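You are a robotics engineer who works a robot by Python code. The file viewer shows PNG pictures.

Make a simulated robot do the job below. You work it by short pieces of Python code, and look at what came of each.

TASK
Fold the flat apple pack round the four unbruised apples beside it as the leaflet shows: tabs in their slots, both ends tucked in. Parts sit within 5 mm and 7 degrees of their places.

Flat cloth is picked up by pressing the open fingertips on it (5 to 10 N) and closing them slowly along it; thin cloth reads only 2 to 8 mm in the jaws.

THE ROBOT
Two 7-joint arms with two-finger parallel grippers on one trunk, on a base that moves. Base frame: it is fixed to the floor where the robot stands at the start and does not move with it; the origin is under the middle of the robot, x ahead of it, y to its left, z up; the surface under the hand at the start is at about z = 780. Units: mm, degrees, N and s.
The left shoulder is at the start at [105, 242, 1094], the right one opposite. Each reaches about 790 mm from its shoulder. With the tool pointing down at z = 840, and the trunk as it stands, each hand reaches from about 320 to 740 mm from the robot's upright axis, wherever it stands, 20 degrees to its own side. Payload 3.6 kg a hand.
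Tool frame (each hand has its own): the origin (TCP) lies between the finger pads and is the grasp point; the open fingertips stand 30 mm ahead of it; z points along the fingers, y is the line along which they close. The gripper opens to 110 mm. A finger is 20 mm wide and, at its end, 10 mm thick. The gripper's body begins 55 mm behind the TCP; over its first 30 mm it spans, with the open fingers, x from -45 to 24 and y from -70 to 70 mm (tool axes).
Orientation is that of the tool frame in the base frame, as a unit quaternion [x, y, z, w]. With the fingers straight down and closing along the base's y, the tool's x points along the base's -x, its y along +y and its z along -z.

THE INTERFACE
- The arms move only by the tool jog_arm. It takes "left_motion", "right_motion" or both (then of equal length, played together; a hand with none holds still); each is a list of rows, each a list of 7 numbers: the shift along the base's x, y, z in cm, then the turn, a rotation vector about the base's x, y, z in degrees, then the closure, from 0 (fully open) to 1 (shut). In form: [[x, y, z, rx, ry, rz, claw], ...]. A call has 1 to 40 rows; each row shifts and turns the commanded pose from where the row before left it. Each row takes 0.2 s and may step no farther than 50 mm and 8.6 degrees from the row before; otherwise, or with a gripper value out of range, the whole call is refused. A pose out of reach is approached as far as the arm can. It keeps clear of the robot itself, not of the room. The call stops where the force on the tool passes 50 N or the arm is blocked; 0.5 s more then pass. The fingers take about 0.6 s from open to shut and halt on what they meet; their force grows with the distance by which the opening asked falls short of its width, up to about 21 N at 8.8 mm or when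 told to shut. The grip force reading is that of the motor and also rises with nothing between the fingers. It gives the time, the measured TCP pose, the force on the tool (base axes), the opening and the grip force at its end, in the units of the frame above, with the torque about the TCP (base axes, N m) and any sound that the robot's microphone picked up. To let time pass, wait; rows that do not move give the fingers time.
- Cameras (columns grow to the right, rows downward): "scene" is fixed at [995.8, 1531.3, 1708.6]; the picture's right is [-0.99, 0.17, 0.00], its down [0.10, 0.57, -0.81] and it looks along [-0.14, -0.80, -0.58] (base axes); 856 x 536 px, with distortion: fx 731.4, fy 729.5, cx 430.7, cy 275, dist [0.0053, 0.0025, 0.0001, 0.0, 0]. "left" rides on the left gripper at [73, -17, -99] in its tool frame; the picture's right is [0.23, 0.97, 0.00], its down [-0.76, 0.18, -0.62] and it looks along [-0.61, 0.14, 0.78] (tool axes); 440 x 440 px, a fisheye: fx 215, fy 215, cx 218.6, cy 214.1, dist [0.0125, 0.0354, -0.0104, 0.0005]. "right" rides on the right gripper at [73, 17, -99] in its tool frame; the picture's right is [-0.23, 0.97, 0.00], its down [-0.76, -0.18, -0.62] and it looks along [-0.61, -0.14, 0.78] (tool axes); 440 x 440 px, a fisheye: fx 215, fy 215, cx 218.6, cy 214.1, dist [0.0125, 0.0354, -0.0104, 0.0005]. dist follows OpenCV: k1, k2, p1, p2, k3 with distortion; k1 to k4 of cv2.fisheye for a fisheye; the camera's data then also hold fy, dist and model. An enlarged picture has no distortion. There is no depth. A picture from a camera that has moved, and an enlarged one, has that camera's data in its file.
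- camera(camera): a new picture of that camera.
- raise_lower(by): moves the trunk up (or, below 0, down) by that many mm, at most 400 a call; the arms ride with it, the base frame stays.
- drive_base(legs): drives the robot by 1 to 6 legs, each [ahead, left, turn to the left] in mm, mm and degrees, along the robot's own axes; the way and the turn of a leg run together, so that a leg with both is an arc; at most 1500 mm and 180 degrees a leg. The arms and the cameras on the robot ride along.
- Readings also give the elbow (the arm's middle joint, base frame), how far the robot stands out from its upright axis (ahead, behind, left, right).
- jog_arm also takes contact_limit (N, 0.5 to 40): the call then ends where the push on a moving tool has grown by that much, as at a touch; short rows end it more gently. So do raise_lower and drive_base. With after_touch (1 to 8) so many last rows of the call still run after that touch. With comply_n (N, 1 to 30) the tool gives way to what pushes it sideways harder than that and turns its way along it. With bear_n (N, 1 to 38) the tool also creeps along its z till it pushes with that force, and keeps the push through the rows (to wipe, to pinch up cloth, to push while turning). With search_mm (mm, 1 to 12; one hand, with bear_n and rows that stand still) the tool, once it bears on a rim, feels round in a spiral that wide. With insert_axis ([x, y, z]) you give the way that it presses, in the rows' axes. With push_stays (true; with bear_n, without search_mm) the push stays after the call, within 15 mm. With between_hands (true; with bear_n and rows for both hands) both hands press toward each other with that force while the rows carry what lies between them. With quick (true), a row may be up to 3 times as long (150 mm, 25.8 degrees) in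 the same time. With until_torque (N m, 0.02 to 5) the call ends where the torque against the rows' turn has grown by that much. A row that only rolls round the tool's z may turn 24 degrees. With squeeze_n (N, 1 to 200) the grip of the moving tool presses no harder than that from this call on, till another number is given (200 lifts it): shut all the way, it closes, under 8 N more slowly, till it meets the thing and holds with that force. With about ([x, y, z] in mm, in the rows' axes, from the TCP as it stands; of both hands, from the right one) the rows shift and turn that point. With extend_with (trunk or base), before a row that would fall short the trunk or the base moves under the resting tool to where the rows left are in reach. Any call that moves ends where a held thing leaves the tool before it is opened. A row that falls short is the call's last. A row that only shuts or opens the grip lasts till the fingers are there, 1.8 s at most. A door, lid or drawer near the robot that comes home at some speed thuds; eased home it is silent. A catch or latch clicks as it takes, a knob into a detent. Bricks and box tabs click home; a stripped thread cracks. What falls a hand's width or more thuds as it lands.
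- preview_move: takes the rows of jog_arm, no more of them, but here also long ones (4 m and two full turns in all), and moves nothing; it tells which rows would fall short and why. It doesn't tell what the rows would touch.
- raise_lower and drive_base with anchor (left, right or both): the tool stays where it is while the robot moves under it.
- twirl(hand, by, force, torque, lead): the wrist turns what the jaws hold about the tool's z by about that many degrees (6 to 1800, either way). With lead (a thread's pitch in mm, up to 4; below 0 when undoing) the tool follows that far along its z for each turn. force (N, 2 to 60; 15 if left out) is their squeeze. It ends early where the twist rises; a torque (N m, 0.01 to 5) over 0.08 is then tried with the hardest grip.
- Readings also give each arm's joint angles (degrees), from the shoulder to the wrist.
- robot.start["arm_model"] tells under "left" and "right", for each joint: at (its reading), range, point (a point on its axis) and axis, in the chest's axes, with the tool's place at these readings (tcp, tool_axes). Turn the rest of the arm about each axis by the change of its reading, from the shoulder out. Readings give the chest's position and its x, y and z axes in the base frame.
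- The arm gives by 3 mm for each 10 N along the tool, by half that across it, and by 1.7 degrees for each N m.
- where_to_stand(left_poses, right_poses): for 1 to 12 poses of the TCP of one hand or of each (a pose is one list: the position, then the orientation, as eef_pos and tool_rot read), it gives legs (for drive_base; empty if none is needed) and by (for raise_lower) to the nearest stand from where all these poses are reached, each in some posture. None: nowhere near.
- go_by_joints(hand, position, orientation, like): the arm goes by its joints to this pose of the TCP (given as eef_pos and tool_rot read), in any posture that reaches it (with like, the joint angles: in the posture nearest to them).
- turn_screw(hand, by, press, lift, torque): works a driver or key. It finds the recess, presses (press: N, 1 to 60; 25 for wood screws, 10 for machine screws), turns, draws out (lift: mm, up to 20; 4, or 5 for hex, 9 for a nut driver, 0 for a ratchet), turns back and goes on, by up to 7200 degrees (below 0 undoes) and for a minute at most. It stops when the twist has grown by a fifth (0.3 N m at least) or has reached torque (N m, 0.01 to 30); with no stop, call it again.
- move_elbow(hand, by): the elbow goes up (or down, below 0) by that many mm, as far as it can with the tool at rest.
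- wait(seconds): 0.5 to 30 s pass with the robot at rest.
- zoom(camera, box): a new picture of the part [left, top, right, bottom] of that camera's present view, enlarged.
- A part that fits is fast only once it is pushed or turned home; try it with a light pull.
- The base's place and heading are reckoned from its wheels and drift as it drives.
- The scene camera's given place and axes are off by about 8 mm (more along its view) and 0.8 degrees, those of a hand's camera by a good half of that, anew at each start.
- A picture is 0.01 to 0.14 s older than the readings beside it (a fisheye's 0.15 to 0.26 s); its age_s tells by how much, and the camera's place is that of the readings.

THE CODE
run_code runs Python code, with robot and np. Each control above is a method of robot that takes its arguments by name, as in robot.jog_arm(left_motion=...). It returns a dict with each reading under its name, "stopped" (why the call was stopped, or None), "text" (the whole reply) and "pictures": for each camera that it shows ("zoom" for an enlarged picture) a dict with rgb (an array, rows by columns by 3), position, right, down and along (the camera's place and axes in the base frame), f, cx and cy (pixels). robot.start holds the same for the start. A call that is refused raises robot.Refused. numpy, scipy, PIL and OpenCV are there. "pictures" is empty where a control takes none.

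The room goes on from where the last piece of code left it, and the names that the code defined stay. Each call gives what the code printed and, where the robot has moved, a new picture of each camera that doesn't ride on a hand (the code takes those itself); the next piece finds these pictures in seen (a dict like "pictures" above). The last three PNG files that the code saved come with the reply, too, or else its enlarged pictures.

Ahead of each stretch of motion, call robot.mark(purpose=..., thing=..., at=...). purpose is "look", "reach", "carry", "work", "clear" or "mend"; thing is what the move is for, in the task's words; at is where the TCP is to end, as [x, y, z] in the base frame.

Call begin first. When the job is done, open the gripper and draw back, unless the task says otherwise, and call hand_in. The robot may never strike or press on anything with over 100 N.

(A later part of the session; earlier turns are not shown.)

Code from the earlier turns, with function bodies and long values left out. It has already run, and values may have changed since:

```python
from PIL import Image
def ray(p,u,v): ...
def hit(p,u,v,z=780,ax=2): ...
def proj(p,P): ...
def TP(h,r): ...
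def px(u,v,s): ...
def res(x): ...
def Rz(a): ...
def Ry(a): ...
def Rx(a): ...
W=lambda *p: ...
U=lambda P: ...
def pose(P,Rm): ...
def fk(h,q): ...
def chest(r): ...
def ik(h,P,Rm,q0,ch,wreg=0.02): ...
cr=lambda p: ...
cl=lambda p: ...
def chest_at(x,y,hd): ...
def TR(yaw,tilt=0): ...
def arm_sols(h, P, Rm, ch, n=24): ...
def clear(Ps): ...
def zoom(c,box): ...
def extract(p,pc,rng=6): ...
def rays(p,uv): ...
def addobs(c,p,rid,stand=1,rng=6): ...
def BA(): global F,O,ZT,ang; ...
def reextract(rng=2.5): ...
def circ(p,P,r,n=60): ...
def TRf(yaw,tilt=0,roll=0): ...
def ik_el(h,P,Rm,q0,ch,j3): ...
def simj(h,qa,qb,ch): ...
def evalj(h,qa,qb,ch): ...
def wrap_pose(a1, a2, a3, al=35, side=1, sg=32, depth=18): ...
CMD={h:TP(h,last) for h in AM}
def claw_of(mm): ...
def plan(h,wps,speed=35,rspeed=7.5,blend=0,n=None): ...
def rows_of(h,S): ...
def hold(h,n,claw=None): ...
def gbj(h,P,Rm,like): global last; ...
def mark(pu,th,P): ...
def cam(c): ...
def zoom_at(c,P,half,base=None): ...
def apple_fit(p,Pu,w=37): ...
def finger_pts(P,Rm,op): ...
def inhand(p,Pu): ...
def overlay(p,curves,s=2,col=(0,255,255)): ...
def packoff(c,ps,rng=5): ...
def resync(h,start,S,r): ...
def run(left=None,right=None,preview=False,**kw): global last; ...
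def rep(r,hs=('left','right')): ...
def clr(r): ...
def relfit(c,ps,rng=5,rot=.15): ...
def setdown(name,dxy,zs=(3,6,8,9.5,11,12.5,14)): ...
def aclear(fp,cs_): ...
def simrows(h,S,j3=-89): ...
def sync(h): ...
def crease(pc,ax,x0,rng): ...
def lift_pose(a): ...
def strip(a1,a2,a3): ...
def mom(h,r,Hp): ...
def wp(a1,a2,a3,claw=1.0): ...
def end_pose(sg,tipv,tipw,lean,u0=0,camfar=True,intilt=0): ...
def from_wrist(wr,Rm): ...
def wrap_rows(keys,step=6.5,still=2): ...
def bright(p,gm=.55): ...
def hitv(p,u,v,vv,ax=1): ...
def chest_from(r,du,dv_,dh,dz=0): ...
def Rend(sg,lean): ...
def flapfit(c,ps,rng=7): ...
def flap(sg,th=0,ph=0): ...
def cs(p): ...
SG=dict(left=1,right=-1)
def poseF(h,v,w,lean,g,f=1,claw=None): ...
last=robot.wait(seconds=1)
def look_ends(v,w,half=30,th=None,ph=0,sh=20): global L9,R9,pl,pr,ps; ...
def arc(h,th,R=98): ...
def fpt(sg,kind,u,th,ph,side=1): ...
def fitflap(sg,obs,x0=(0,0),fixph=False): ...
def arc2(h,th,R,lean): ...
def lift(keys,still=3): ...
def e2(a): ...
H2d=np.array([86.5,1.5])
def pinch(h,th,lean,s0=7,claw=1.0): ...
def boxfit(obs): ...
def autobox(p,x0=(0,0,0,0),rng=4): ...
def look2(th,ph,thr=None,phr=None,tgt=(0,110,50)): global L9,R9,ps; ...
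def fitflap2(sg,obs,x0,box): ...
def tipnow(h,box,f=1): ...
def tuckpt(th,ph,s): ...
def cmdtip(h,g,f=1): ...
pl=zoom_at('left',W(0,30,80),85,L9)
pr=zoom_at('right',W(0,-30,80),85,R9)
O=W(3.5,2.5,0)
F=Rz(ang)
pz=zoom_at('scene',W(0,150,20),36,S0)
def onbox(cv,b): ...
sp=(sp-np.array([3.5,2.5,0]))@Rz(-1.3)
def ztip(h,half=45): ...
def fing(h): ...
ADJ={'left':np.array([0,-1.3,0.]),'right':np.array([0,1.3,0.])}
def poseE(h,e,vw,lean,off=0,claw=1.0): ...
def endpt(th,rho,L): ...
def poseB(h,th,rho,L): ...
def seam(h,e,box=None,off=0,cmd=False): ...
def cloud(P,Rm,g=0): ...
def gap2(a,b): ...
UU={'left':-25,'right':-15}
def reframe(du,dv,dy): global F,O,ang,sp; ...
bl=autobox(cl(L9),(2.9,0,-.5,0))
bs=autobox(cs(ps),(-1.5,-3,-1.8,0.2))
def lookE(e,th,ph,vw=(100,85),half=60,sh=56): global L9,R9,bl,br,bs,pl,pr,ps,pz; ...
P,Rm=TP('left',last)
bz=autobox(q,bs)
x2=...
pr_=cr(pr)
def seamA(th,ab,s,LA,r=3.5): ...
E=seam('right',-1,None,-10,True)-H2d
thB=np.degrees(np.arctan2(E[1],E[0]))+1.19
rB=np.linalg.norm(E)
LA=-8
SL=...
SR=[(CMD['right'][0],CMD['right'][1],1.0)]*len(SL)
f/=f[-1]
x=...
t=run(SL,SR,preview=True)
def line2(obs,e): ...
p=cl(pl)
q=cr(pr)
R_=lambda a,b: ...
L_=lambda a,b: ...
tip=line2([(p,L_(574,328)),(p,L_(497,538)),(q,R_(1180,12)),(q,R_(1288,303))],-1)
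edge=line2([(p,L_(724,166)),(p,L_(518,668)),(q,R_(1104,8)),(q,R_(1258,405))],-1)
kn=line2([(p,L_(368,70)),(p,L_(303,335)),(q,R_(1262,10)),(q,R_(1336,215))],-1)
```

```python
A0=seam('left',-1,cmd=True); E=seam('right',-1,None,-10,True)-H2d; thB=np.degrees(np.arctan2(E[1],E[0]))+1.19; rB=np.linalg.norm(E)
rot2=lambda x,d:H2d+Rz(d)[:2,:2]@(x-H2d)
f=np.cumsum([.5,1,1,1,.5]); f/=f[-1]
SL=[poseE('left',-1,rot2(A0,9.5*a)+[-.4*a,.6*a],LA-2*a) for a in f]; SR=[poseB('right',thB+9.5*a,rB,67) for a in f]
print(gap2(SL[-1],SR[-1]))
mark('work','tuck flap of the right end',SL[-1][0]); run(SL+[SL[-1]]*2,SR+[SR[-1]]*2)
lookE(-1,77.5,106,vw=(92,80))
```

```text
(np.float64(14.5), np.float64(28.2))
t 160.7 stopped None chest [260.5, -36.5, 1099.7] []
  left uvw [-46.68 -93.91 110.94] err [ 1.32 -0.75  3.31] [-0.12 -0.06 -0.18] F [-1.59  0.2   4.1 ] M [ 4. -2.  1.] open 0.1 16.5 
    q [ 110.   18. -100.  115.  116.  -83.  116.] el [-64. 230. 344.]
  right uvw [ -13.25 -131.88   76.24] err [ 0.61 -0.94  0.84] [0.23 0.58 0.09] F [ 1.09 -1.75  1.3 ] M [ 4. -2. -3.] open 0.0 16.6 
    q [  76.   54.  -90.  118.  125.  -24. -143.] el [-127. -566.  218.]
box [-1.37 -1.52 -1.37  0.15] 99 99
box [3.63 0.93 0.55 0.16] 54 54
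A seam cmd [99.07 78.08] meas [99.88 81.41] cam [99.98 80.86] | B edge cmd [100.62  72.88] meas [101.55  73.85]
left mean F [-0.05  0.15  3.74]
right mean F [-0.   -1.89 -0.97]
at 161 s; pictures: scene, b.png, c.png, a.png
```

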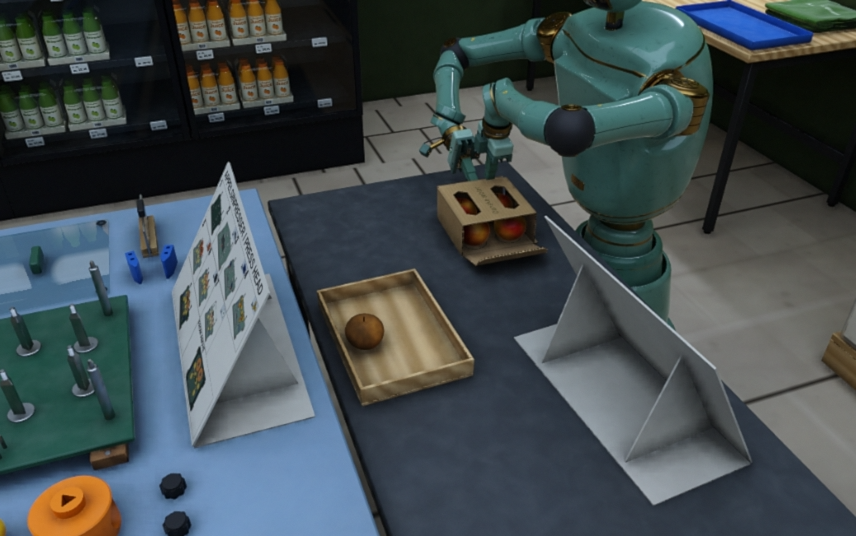

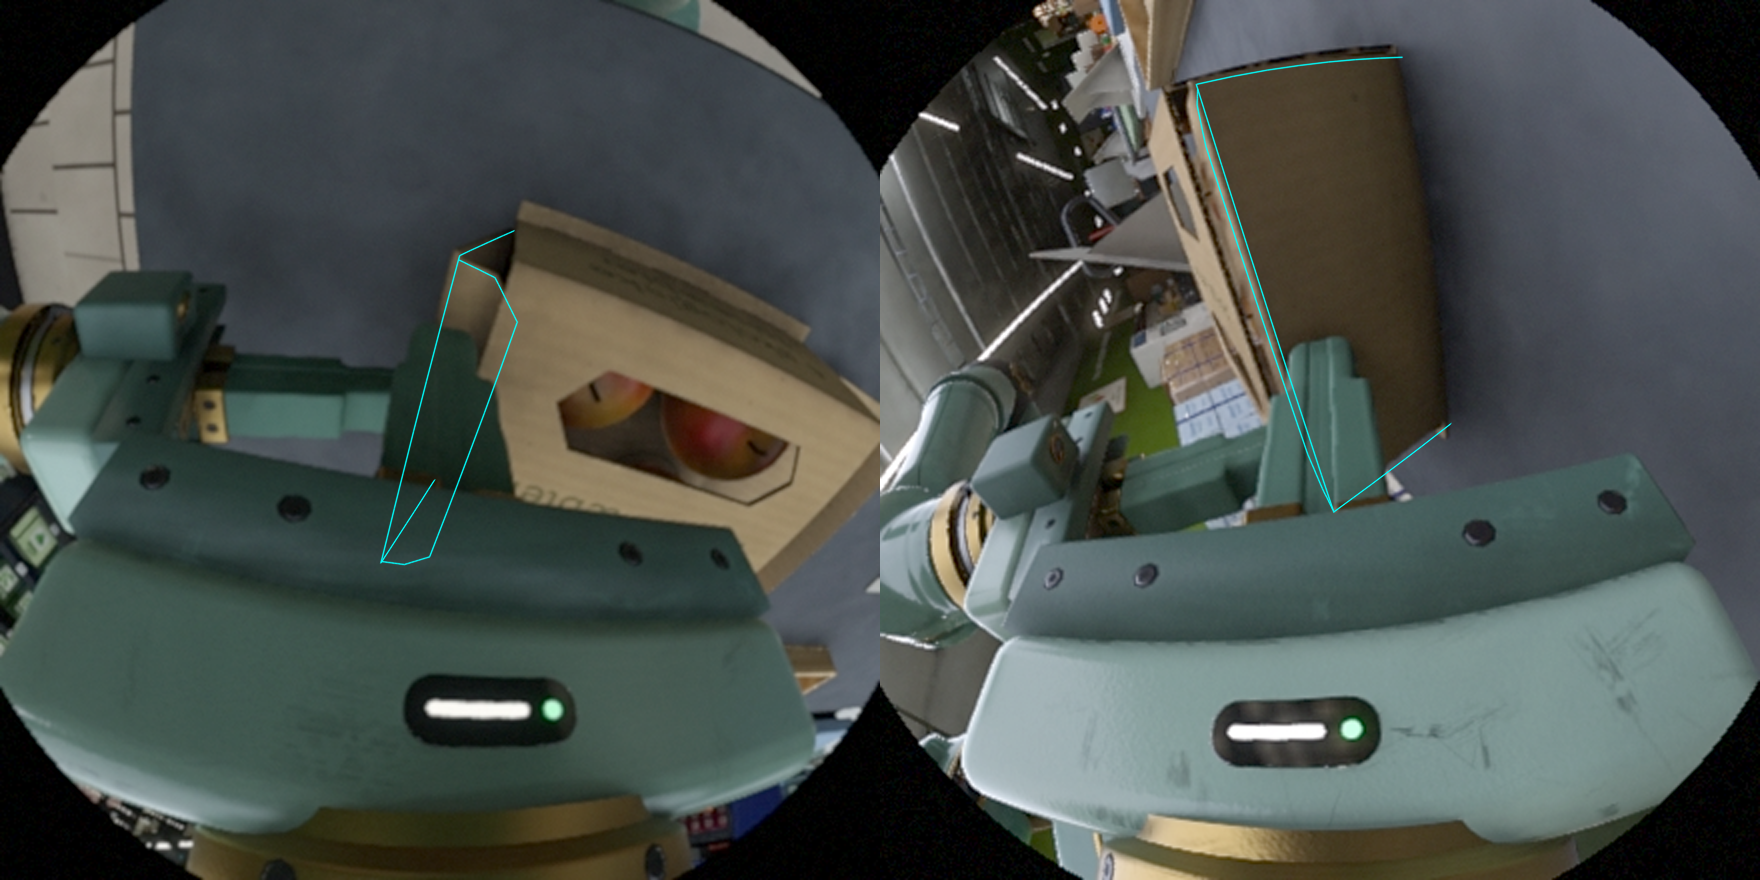

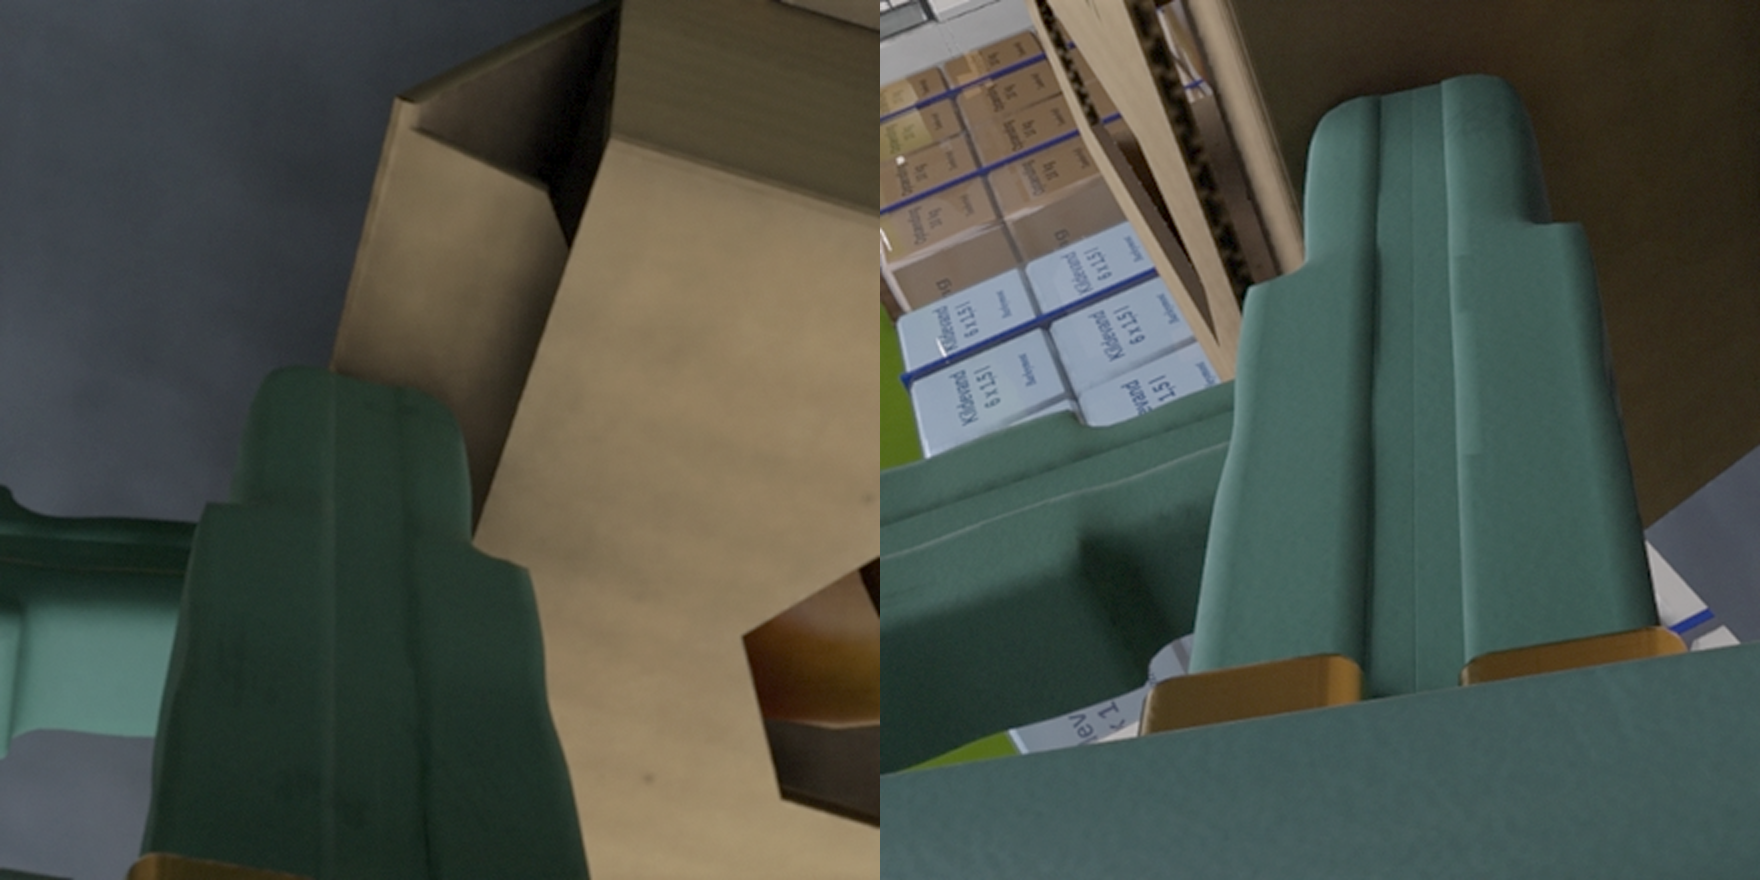

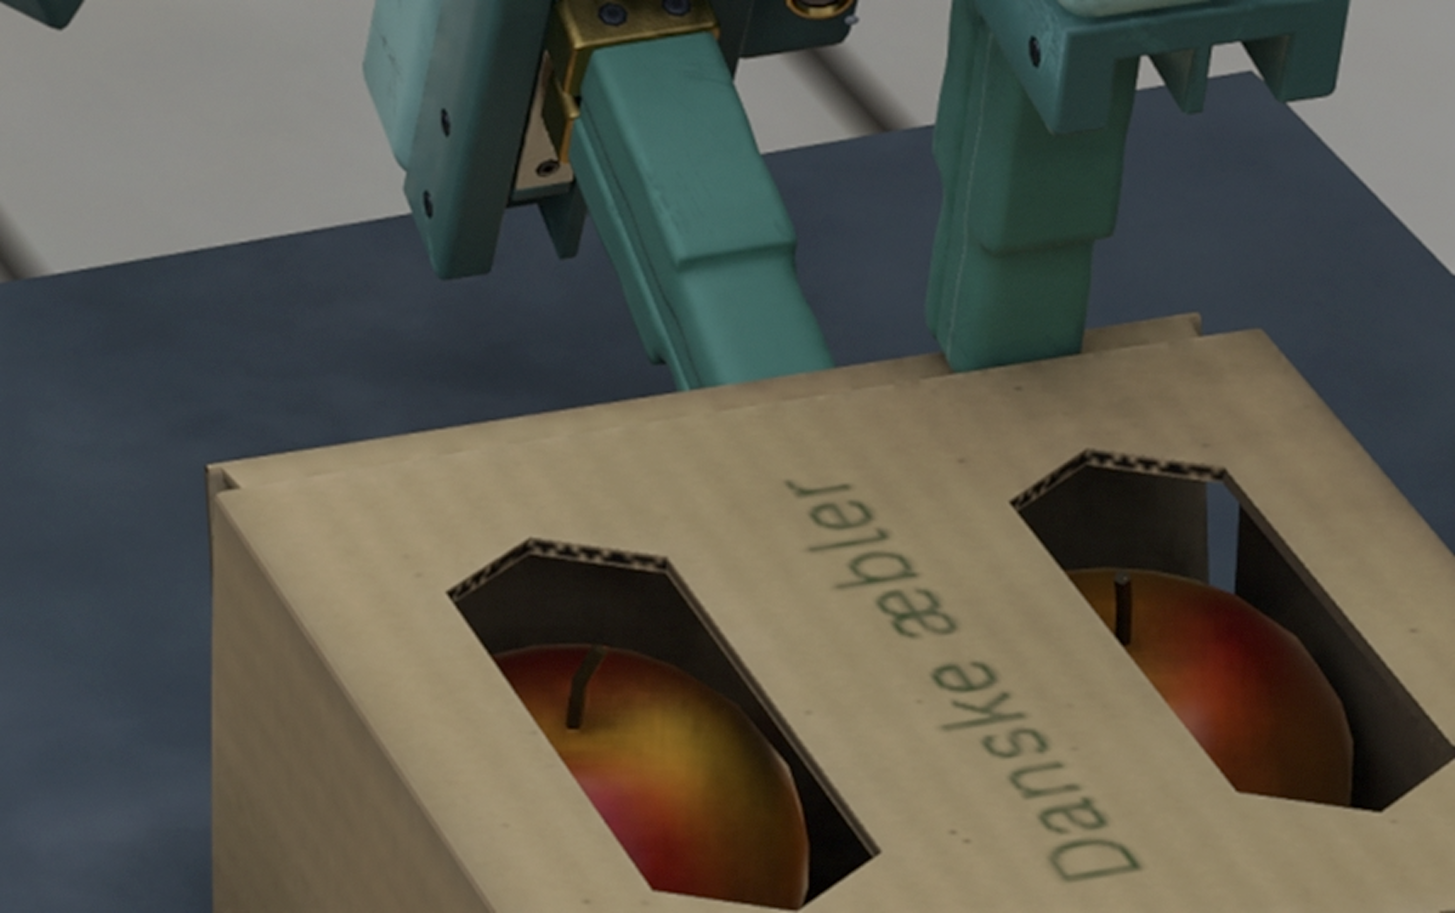

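```python
w1=poseE('left',-1,(100,91),-10); UU['left']=-30; w2=poseE('left',-1,(84,96),-10); UU['left']=-14; w3=poseE('left',-1,(64,91),-10); w4=poseE('left',-1,(63,82),-10)
SL=plan('left',[w1,w2,w3,w4],speed=[9,18,18,4],blend=.4); SR=[(CMD['right'][0],CMD['right'][1],1.0)]*len(SL)
print([gap2(a,b) for a,b in zip(SL,SR)])
mark('reach','top of the apple pack, to hold it',SL[-1][0]); run(SL+[SL[-1]]); print(seam('left',-1))
fz=last['left_ft_force'][2]
if 2<fz<14:
    E=seam('right',-1,None,-10,True)-H2d; thB=np.degrees(np.arctan2(E[1],E[0]))+1.19; rB=np.linalg.norm(E); print(thB,rB)
    f=np.cumsum([.6,1,1,1,.8,.5]); f/=f[-1]
    SR=[poseB('right',thB+(93-thB)*a,rB-.5*a,67) for a in f]
    mark('work','right end of the apple pack',SR[-1][0]); run(right=SR+[SR[-1]]*2)
lookE(-1,90,90,vw=(88,80))
```

```text
[(np.float64(15.7), np.float64(31.4)), (np.float64(18.3), np.float64(38.3)), (np.float64(21.7), np.float64(46.8)), (np.float64(26.5), np.float64(54.8)), (np.float64(31.5), np.float64(61.9)), (np.float64(31.3), np.float64(62.0)), (np.float64(29.9), np.float64(60.6)), (np.float64(29.4), np.float64(59.9))]
t 162.6 stopped None chest [259.9, -35.7, 1100.2] []
  left uvw [-13.32 -57.16 114.94] err [ 0.68 -0.07  3.4 ] [-0.24 -0.05 -0.18] F [-1.91  0.04  9.5 ] M [-0.  6. -2.] open 0.1 17.1 
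    q [108.  24. -98. 112. 118. -86. 108.] el [-77. 257. 337.]
[63.19 85.42]
79.9983266827193 72.76794602032447
t 164.3 stopped None chest [260.0, -35.9, 1100.1] []
  right uvw [ -13.32 -116.75   78.14] err [ 0.54 -2.21  1.87] [ 0.22  0.55 -0.07] F [ 1.96 -3.58  1.5 ] M [ 3. -0. -3.] open 0.0 16.4 
    q [  78.   51.  -92.  118.  121.  -21. -139.] el [-111. -551.  221.]
box [-0.96 -0.37 -0.73  0.1 ] 109 92
box [ 3.66  0.41 -1.61 -0.02] 62 51
A seam cmd [63. 82.] meas [63.14 85.31] cam [62.85 86.91] | B edge cmd [84.22 73.75] meas [86.42 75.75]
left mean F [-2.1   0.79  9.03]
right mean F [ 1.71 -3.79  1.42]
at 164 s; pictures: scene, b.png, c.png, a.png
```

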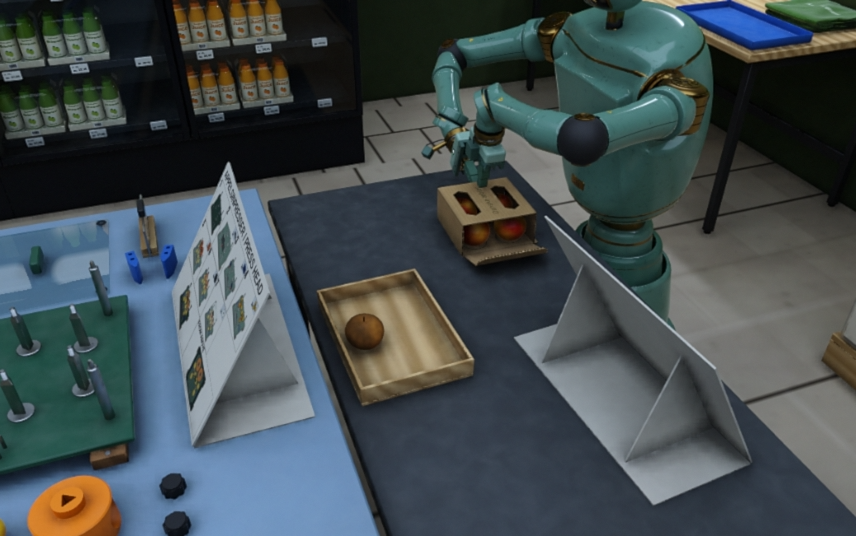

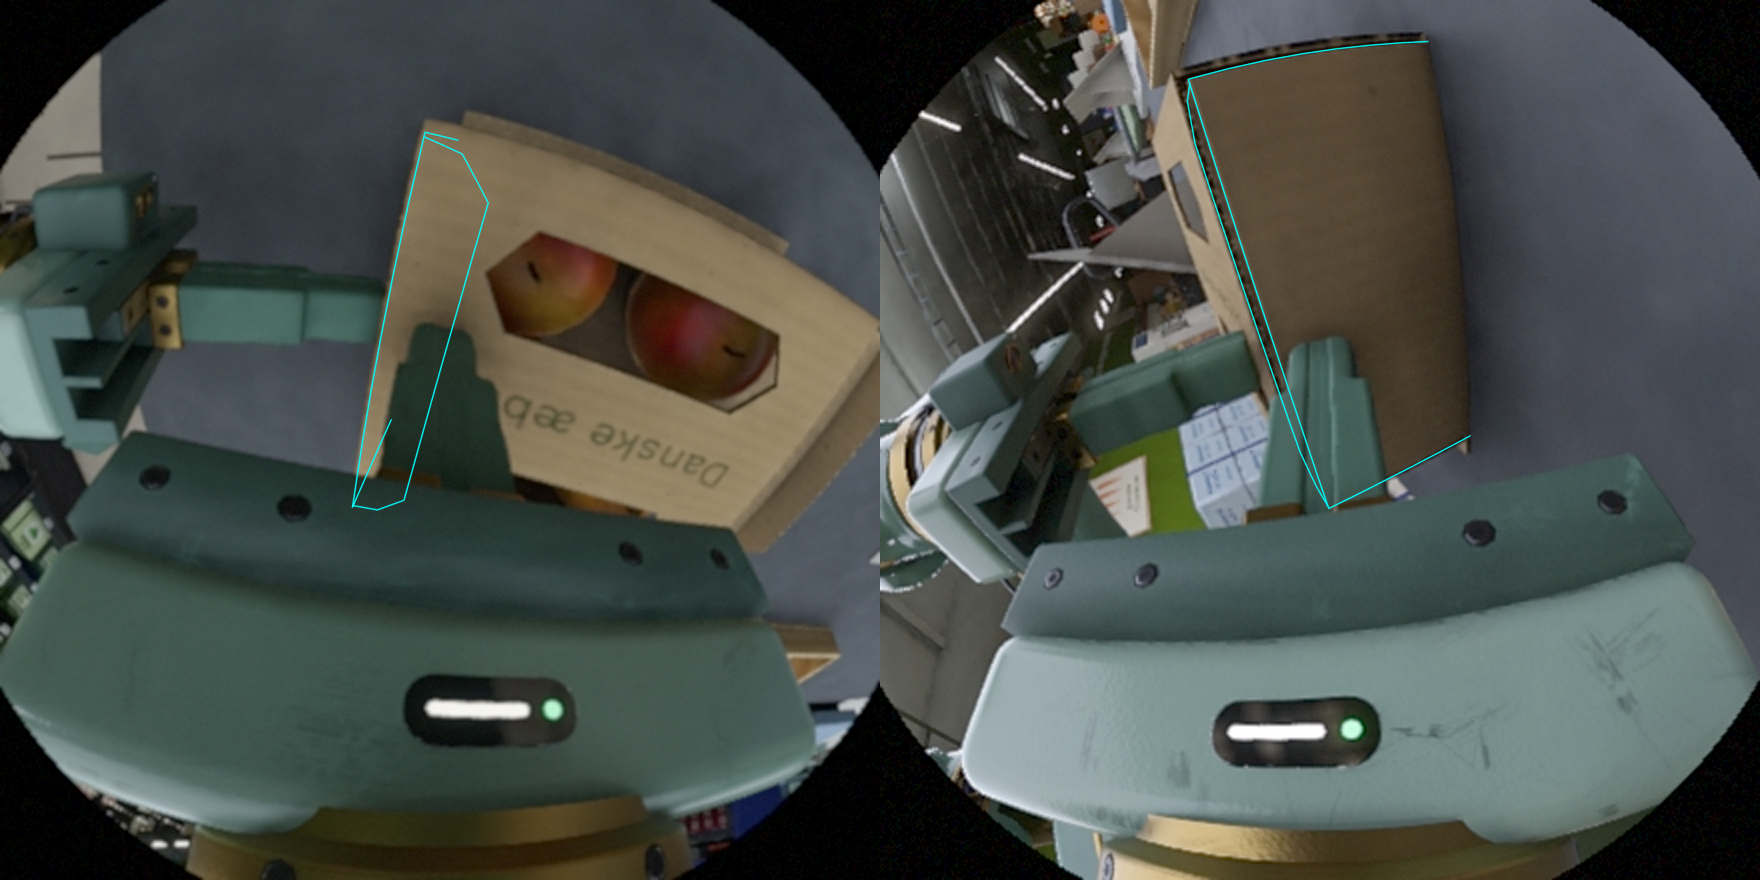

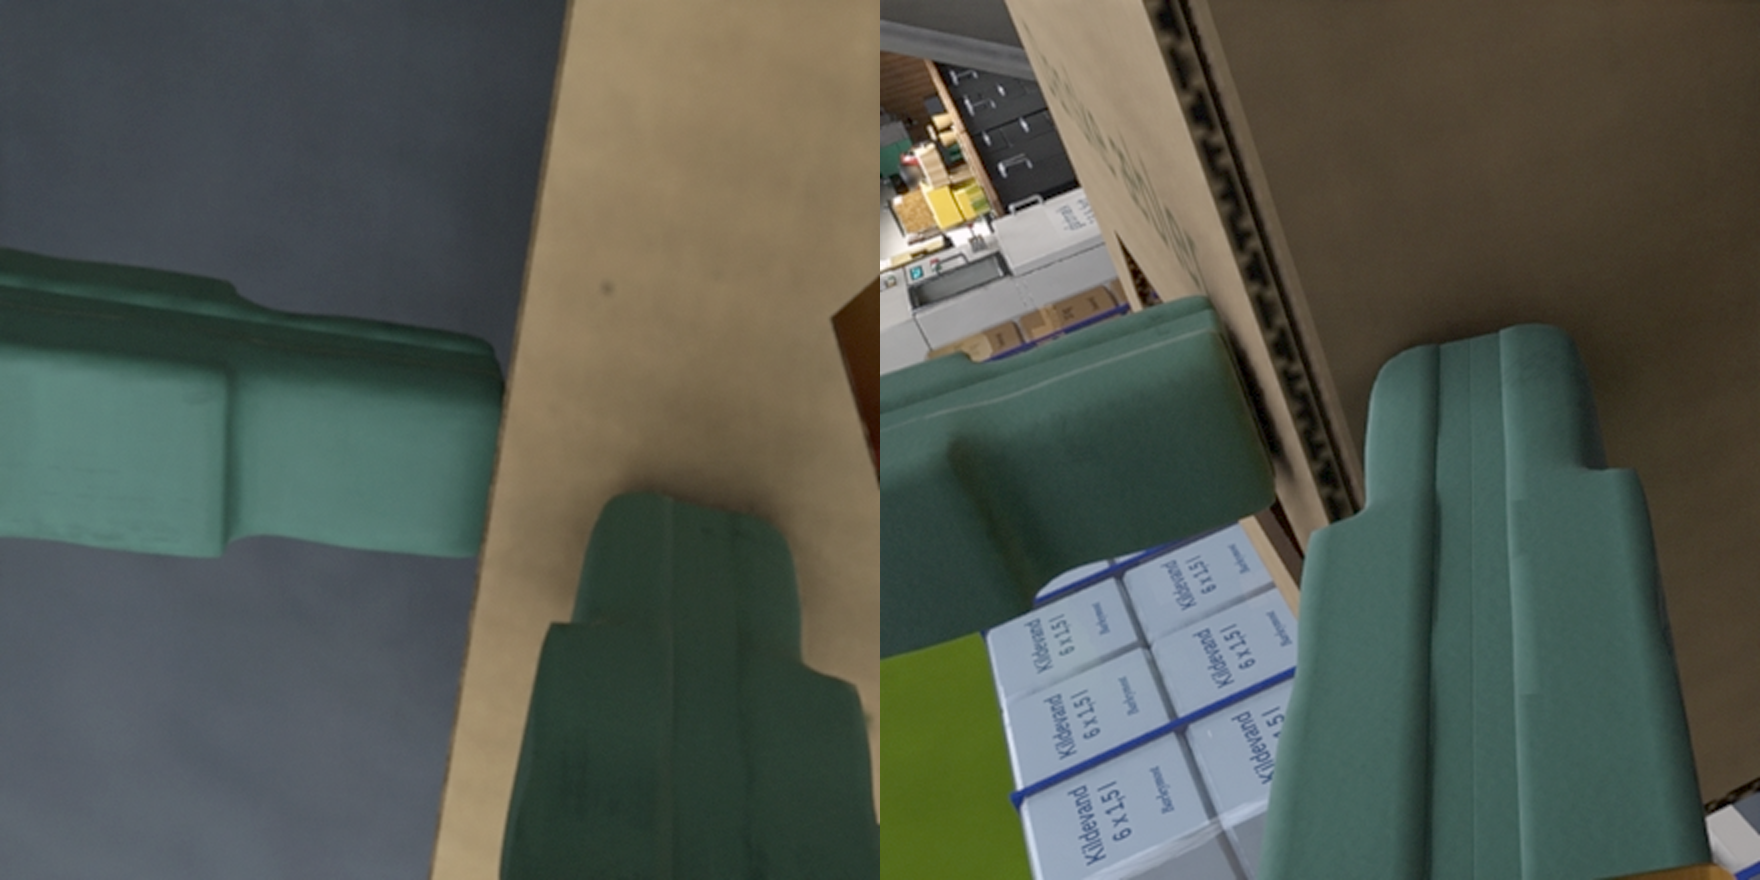

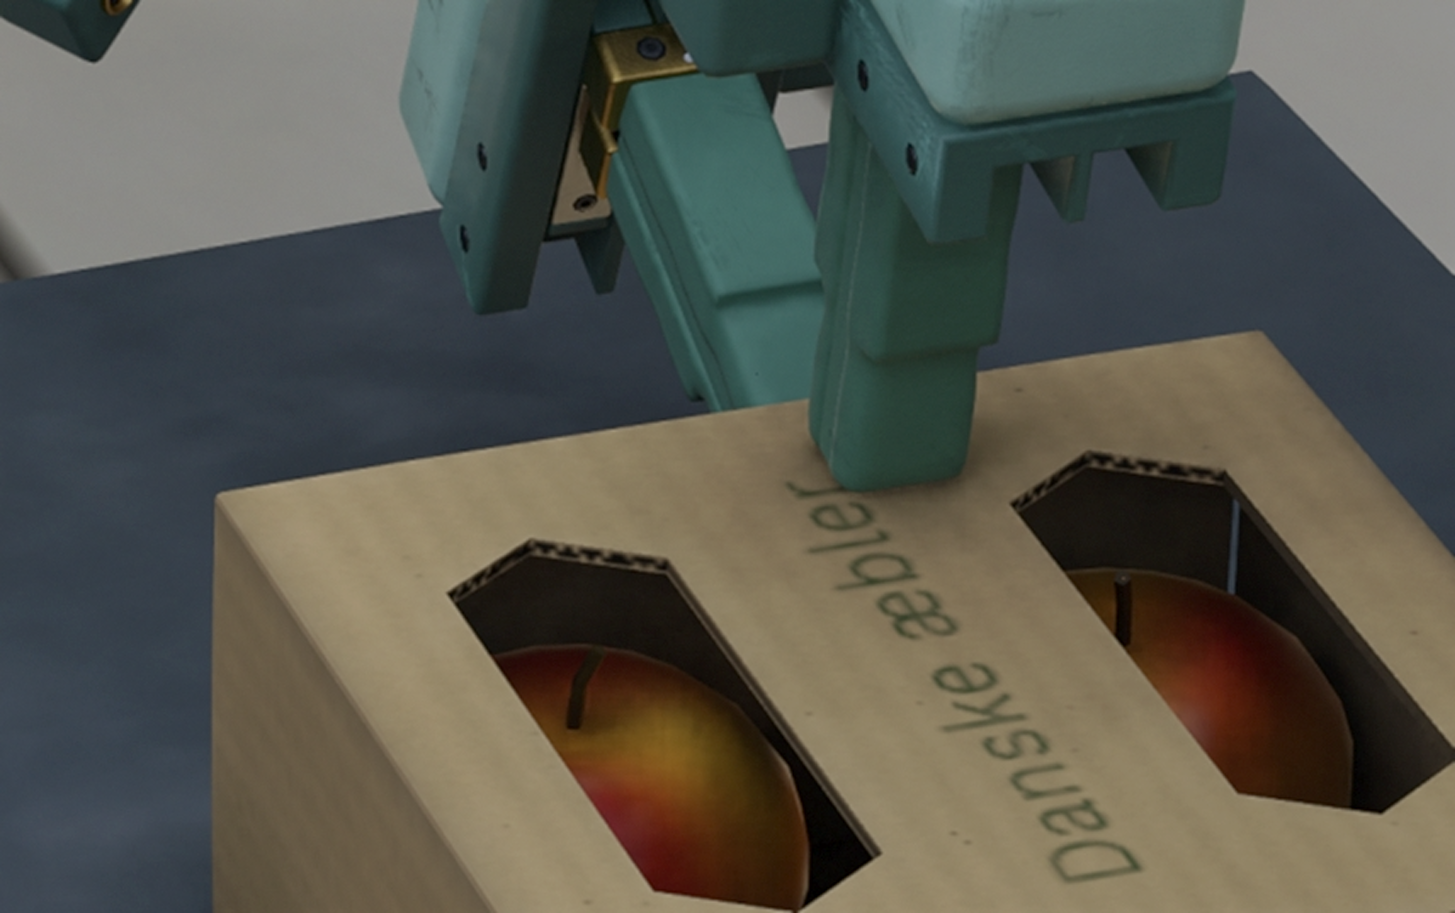

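```python
print([k for k in last if 'sound' in k or 'heard' in k], last['text'][-200:])
SR=plan('right',[poseE('right',-1,(96,76),65,-10)],speed=5)
mark('clear','right end of the apple pack',SR[-1][0]); run(right=SR+[SR[-1]]*2)
lookE(-1,90,90,vw=(88,80))
```

```text
[] ading: [179.9, -52.8, 11.6]
stands out: [527.0, 319.0, 400.0, 528.0]
chest position: [260.0, -35.9, 1100.1]
chest axes: [[0.9512, 0.1992, -0.2355], [-0.2049, 0.9788, 0.0004], [0.2306, 0.0479, 0.9719]]
t 166.0 stopped None chest [259.9, -35.6, 1100.1] []
  right uvw [ -13.98 -126.65   80.54] err [-0.13 -0.43  0.92] [ 0.16  0.68 -0.08] F [ 1.25 -0.46  0.2 ] M [ 1. -0.  2.] open 0.0 16.2 
    q [  81.   52.  -94.  119.  120.  -23. -136.] el [-115. -561.  233.]
box [-1.31 -1.13 -1.31  0.1 ] 109 91
box [ 3.62  0.41 -1.65  0.02] 65 52
A seam cmd [63. 82.] meas [63.04 85.21] cam [62.74 86.86] | B edge cmd [96. 76.] meas [96.42 77.01]
left mean F [-2.    0.13  8.2 ]
right mean F [ 0.11 -0.25 -0.23]
at 166 s; pictures: scene, b.png, c.png, a.png
```

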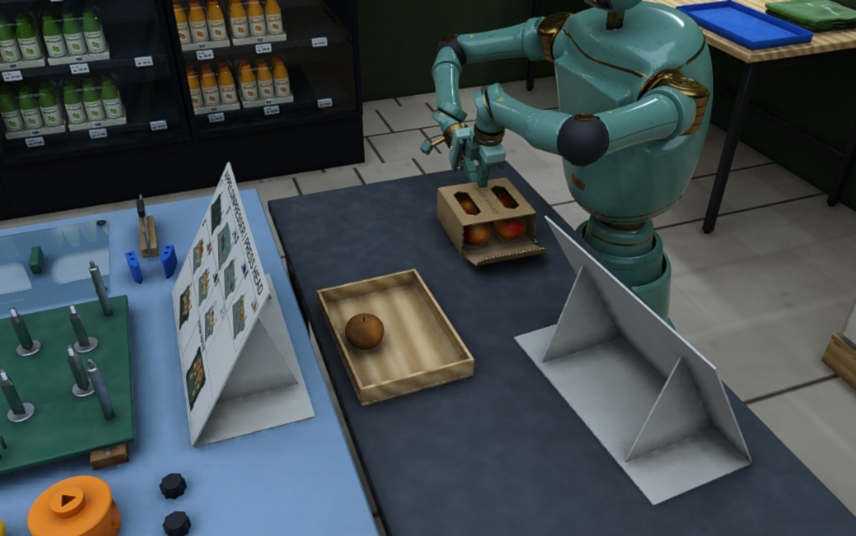

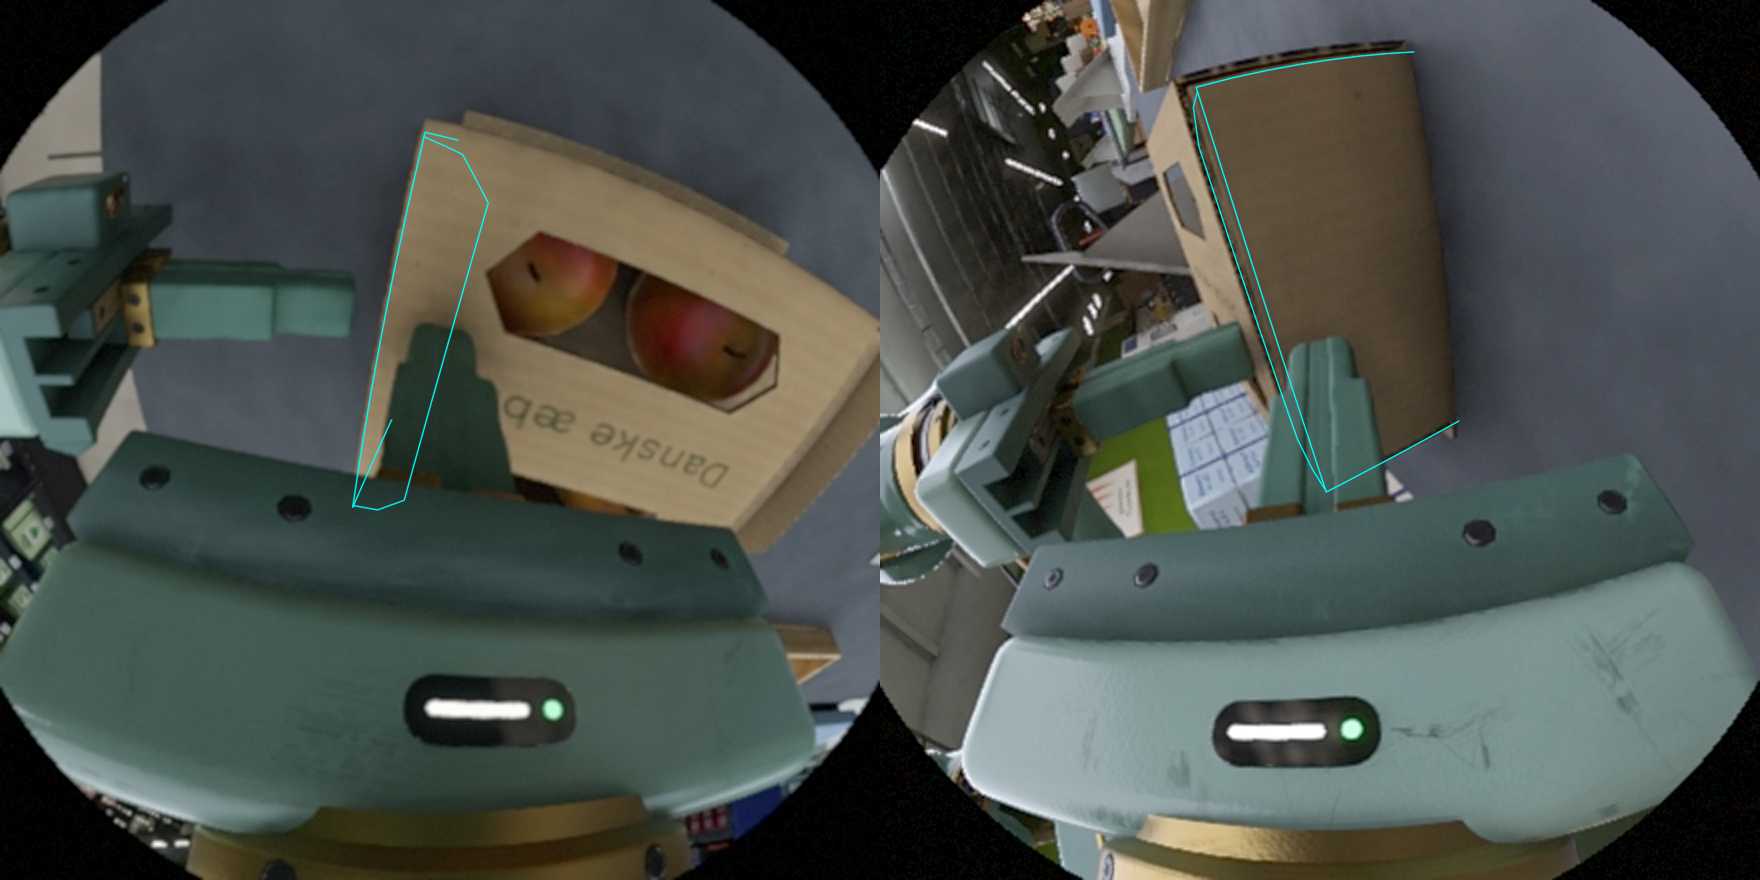

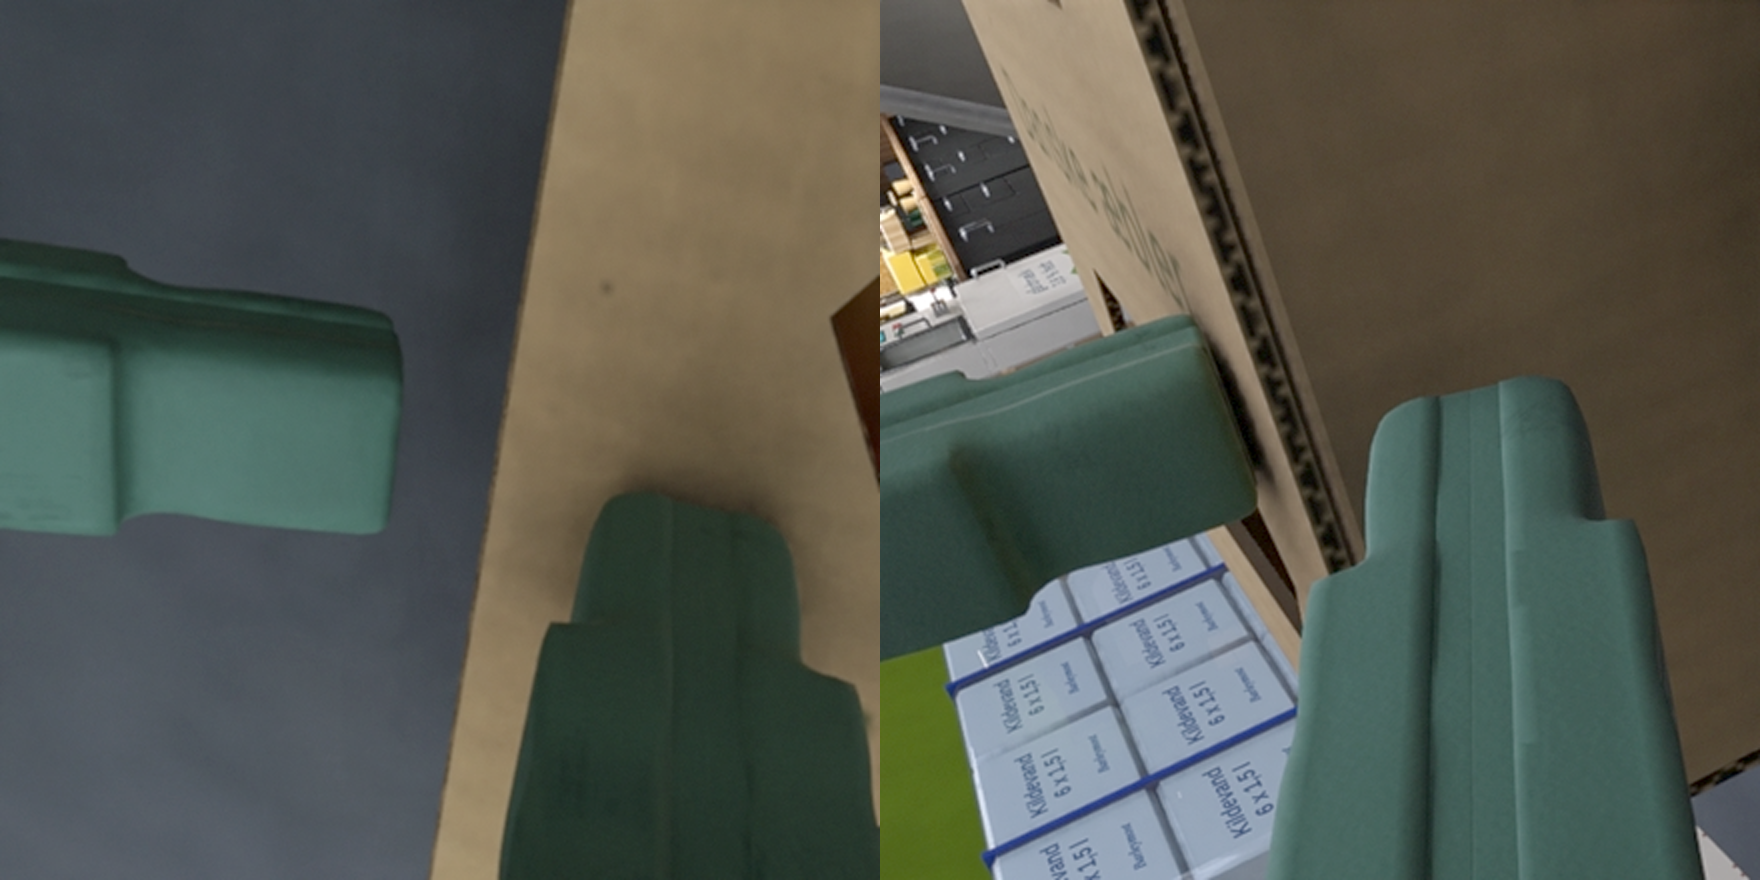

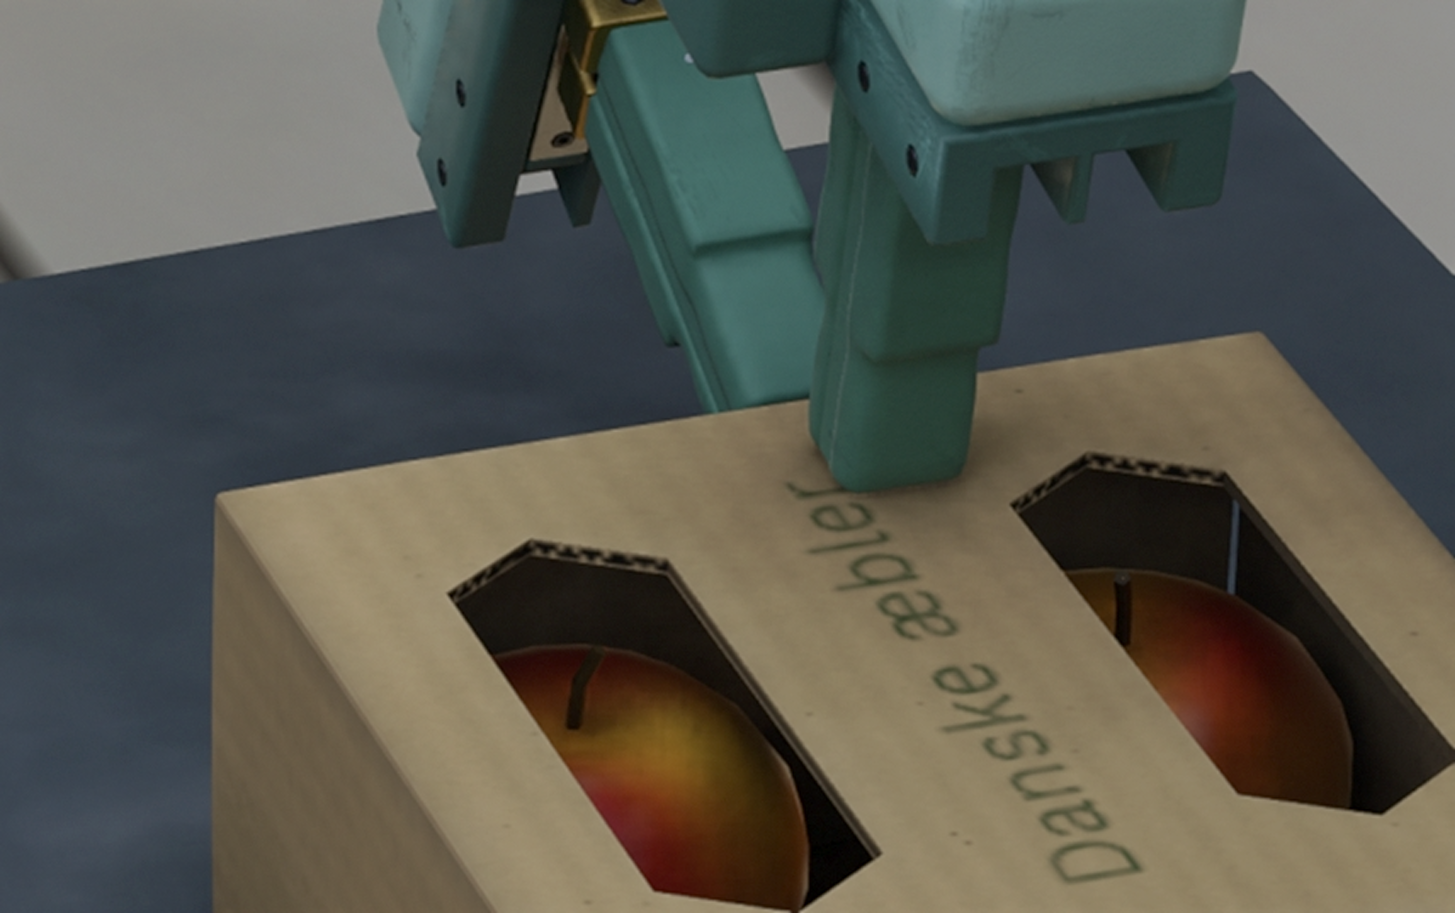

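```python
ref_right=pl
# check the stand model against the scene picture
Sn=cam('scene'); top=sp[np.argsort(-sp[:,2]+.01*sp[:,1])[0]]; print('stand corner',top,sp[0])
Image.fromarray(overlay(cs(Sn),[[sp[0],top]],2)).save('a.png')
YAW={'left':0,'right':0}
def poseE(h,e,vw,lean,off=0,claw=1.0):
    Rm=Rend(SG[h],lean*e*SG[h]); out=F@np.array([0,e*np.cos(np.radians(lean)),-np.sin(np.radians(lean))]); Y=Rz(YAW[h])
    return W(np.array([UU[h],e*vw[0],vw[1]])+ADJ[h])-Y@(off*out+30*Rm[:,2]),Y@Rm,claw
A_old={k:v.copy() for k,v in ADJ.items()}; U_old=dict(UU)
ADJ['left']=np.array([0,-1.,0])
for u,yw,LB in [(-15,0,55),(-15,0,60),(-20,0,58),(-15,8,60),(-15,8,65),(-15,12,65)]:
    UU['left']=u; YAW['left']=0
    SL=[poseE('left',1,(175,66),31),poseE('left',1,(191,50),33,-10),poseE('left',1,(181,30),33,-10),poseE('left',1,(167,14),33,-10),poseB('left',25,70,36)]
    YAW['left']=yw/2; SL+=[poseB('left',45,70,45)]; YAW['left']=yw; SL+=[poseB('left',62,70,LB-6),poseB('left',70,70,LB),poseB('left',80,70,LB),poseB('left',92,70,LB)]
    print(u,yw,LB,simrows('left',SL))
YAW['left']=0; UU={'left':-15,'right':-49}
for LA0,LA1,LB in [(-8,-10,65),(-10,-16,60),(-12,-20,56),(-12,-20,58)]:
    print(LA0,LA1,LB,[gap2(poseE('right',1,x,la),poseB('left',th,70,LB)) for x,la,th in(((120,94),LA0,72),((114,85),(LA0+LA1)/2,71),((112,75),LA1,70),((99,79),LA1,80))])
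ADJ=A_old; UU=U_old
```

```text
stand corner [ 42.62 371.65 263.  ] [-106.52  356.92    0.  ]
-15 0 55 ([95, 61, 64, 72, 78, 70, 75, 68, 78, 90], array([ 83.,  67., -89., 109., 149., -59.,  27.]))
-15 0 60 ([95, 61, 64, 72, 78, 70, 62, 56, 66, 79], array([ 81.,  67., -89., 106., 156., -59.,  19.]))
-20 0 58 ([97, 63, 66, 74, 80, 72, 70, 63, 73, 85], array([ 82.,  68., -89., 108., 152., -58.,  22.]))
-15 8 60 ([95, 61, 64, 72, 78, 75, 73, 67, 78, 90], array([ 80.,  71., -89., 112., 150., -48.,  21.]))
-15 8 65 ([95, 61, 64, 72, 78, 75, 60, 56, 68, 80], array([ 77.,  71., -89., 110., 159., -48.,  11.]))
-15 12 65 ([95, 61, 64, 72, 78, 77, 68, 63, 74, 88], array([ 76.,  73., -89., 113., 157., -42.,  11.]))
-8 -10 65 [(np.float64(17.9), np.float64(35.0)), (np.float64(15.6), np.float64(31.6)), (np.float64(14.5), np.float64(25.7)), (np.float64(14.9), np.float64(26.8))]
-10 -16 60 [(np.float64(16.4), np.float64(28.7)), (np.float64(15.0), np.float64(29.1)), (np.float64(14.4), np.float64(26.5)), (np.float64(14.8), np.float64(27.8))]
-12 -20 56 [(np.float64(15.5), np.float64(24.0)), (np.float64(14.6), np.float64(26.7)), (np.float64(14.3), np.float64(26.1)), (np.float64(14.7), np.float64(27.3))]
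-12 -20 58 [(np.float64(16.0), np.float64(27.8)), (np.float64(14.8), np.float64(30.0)), (np.float64(14.5), np.float64(29.2)), (np.float64(14.8), np.float64(30.5))]
at 166 s; pictures: a.png
```

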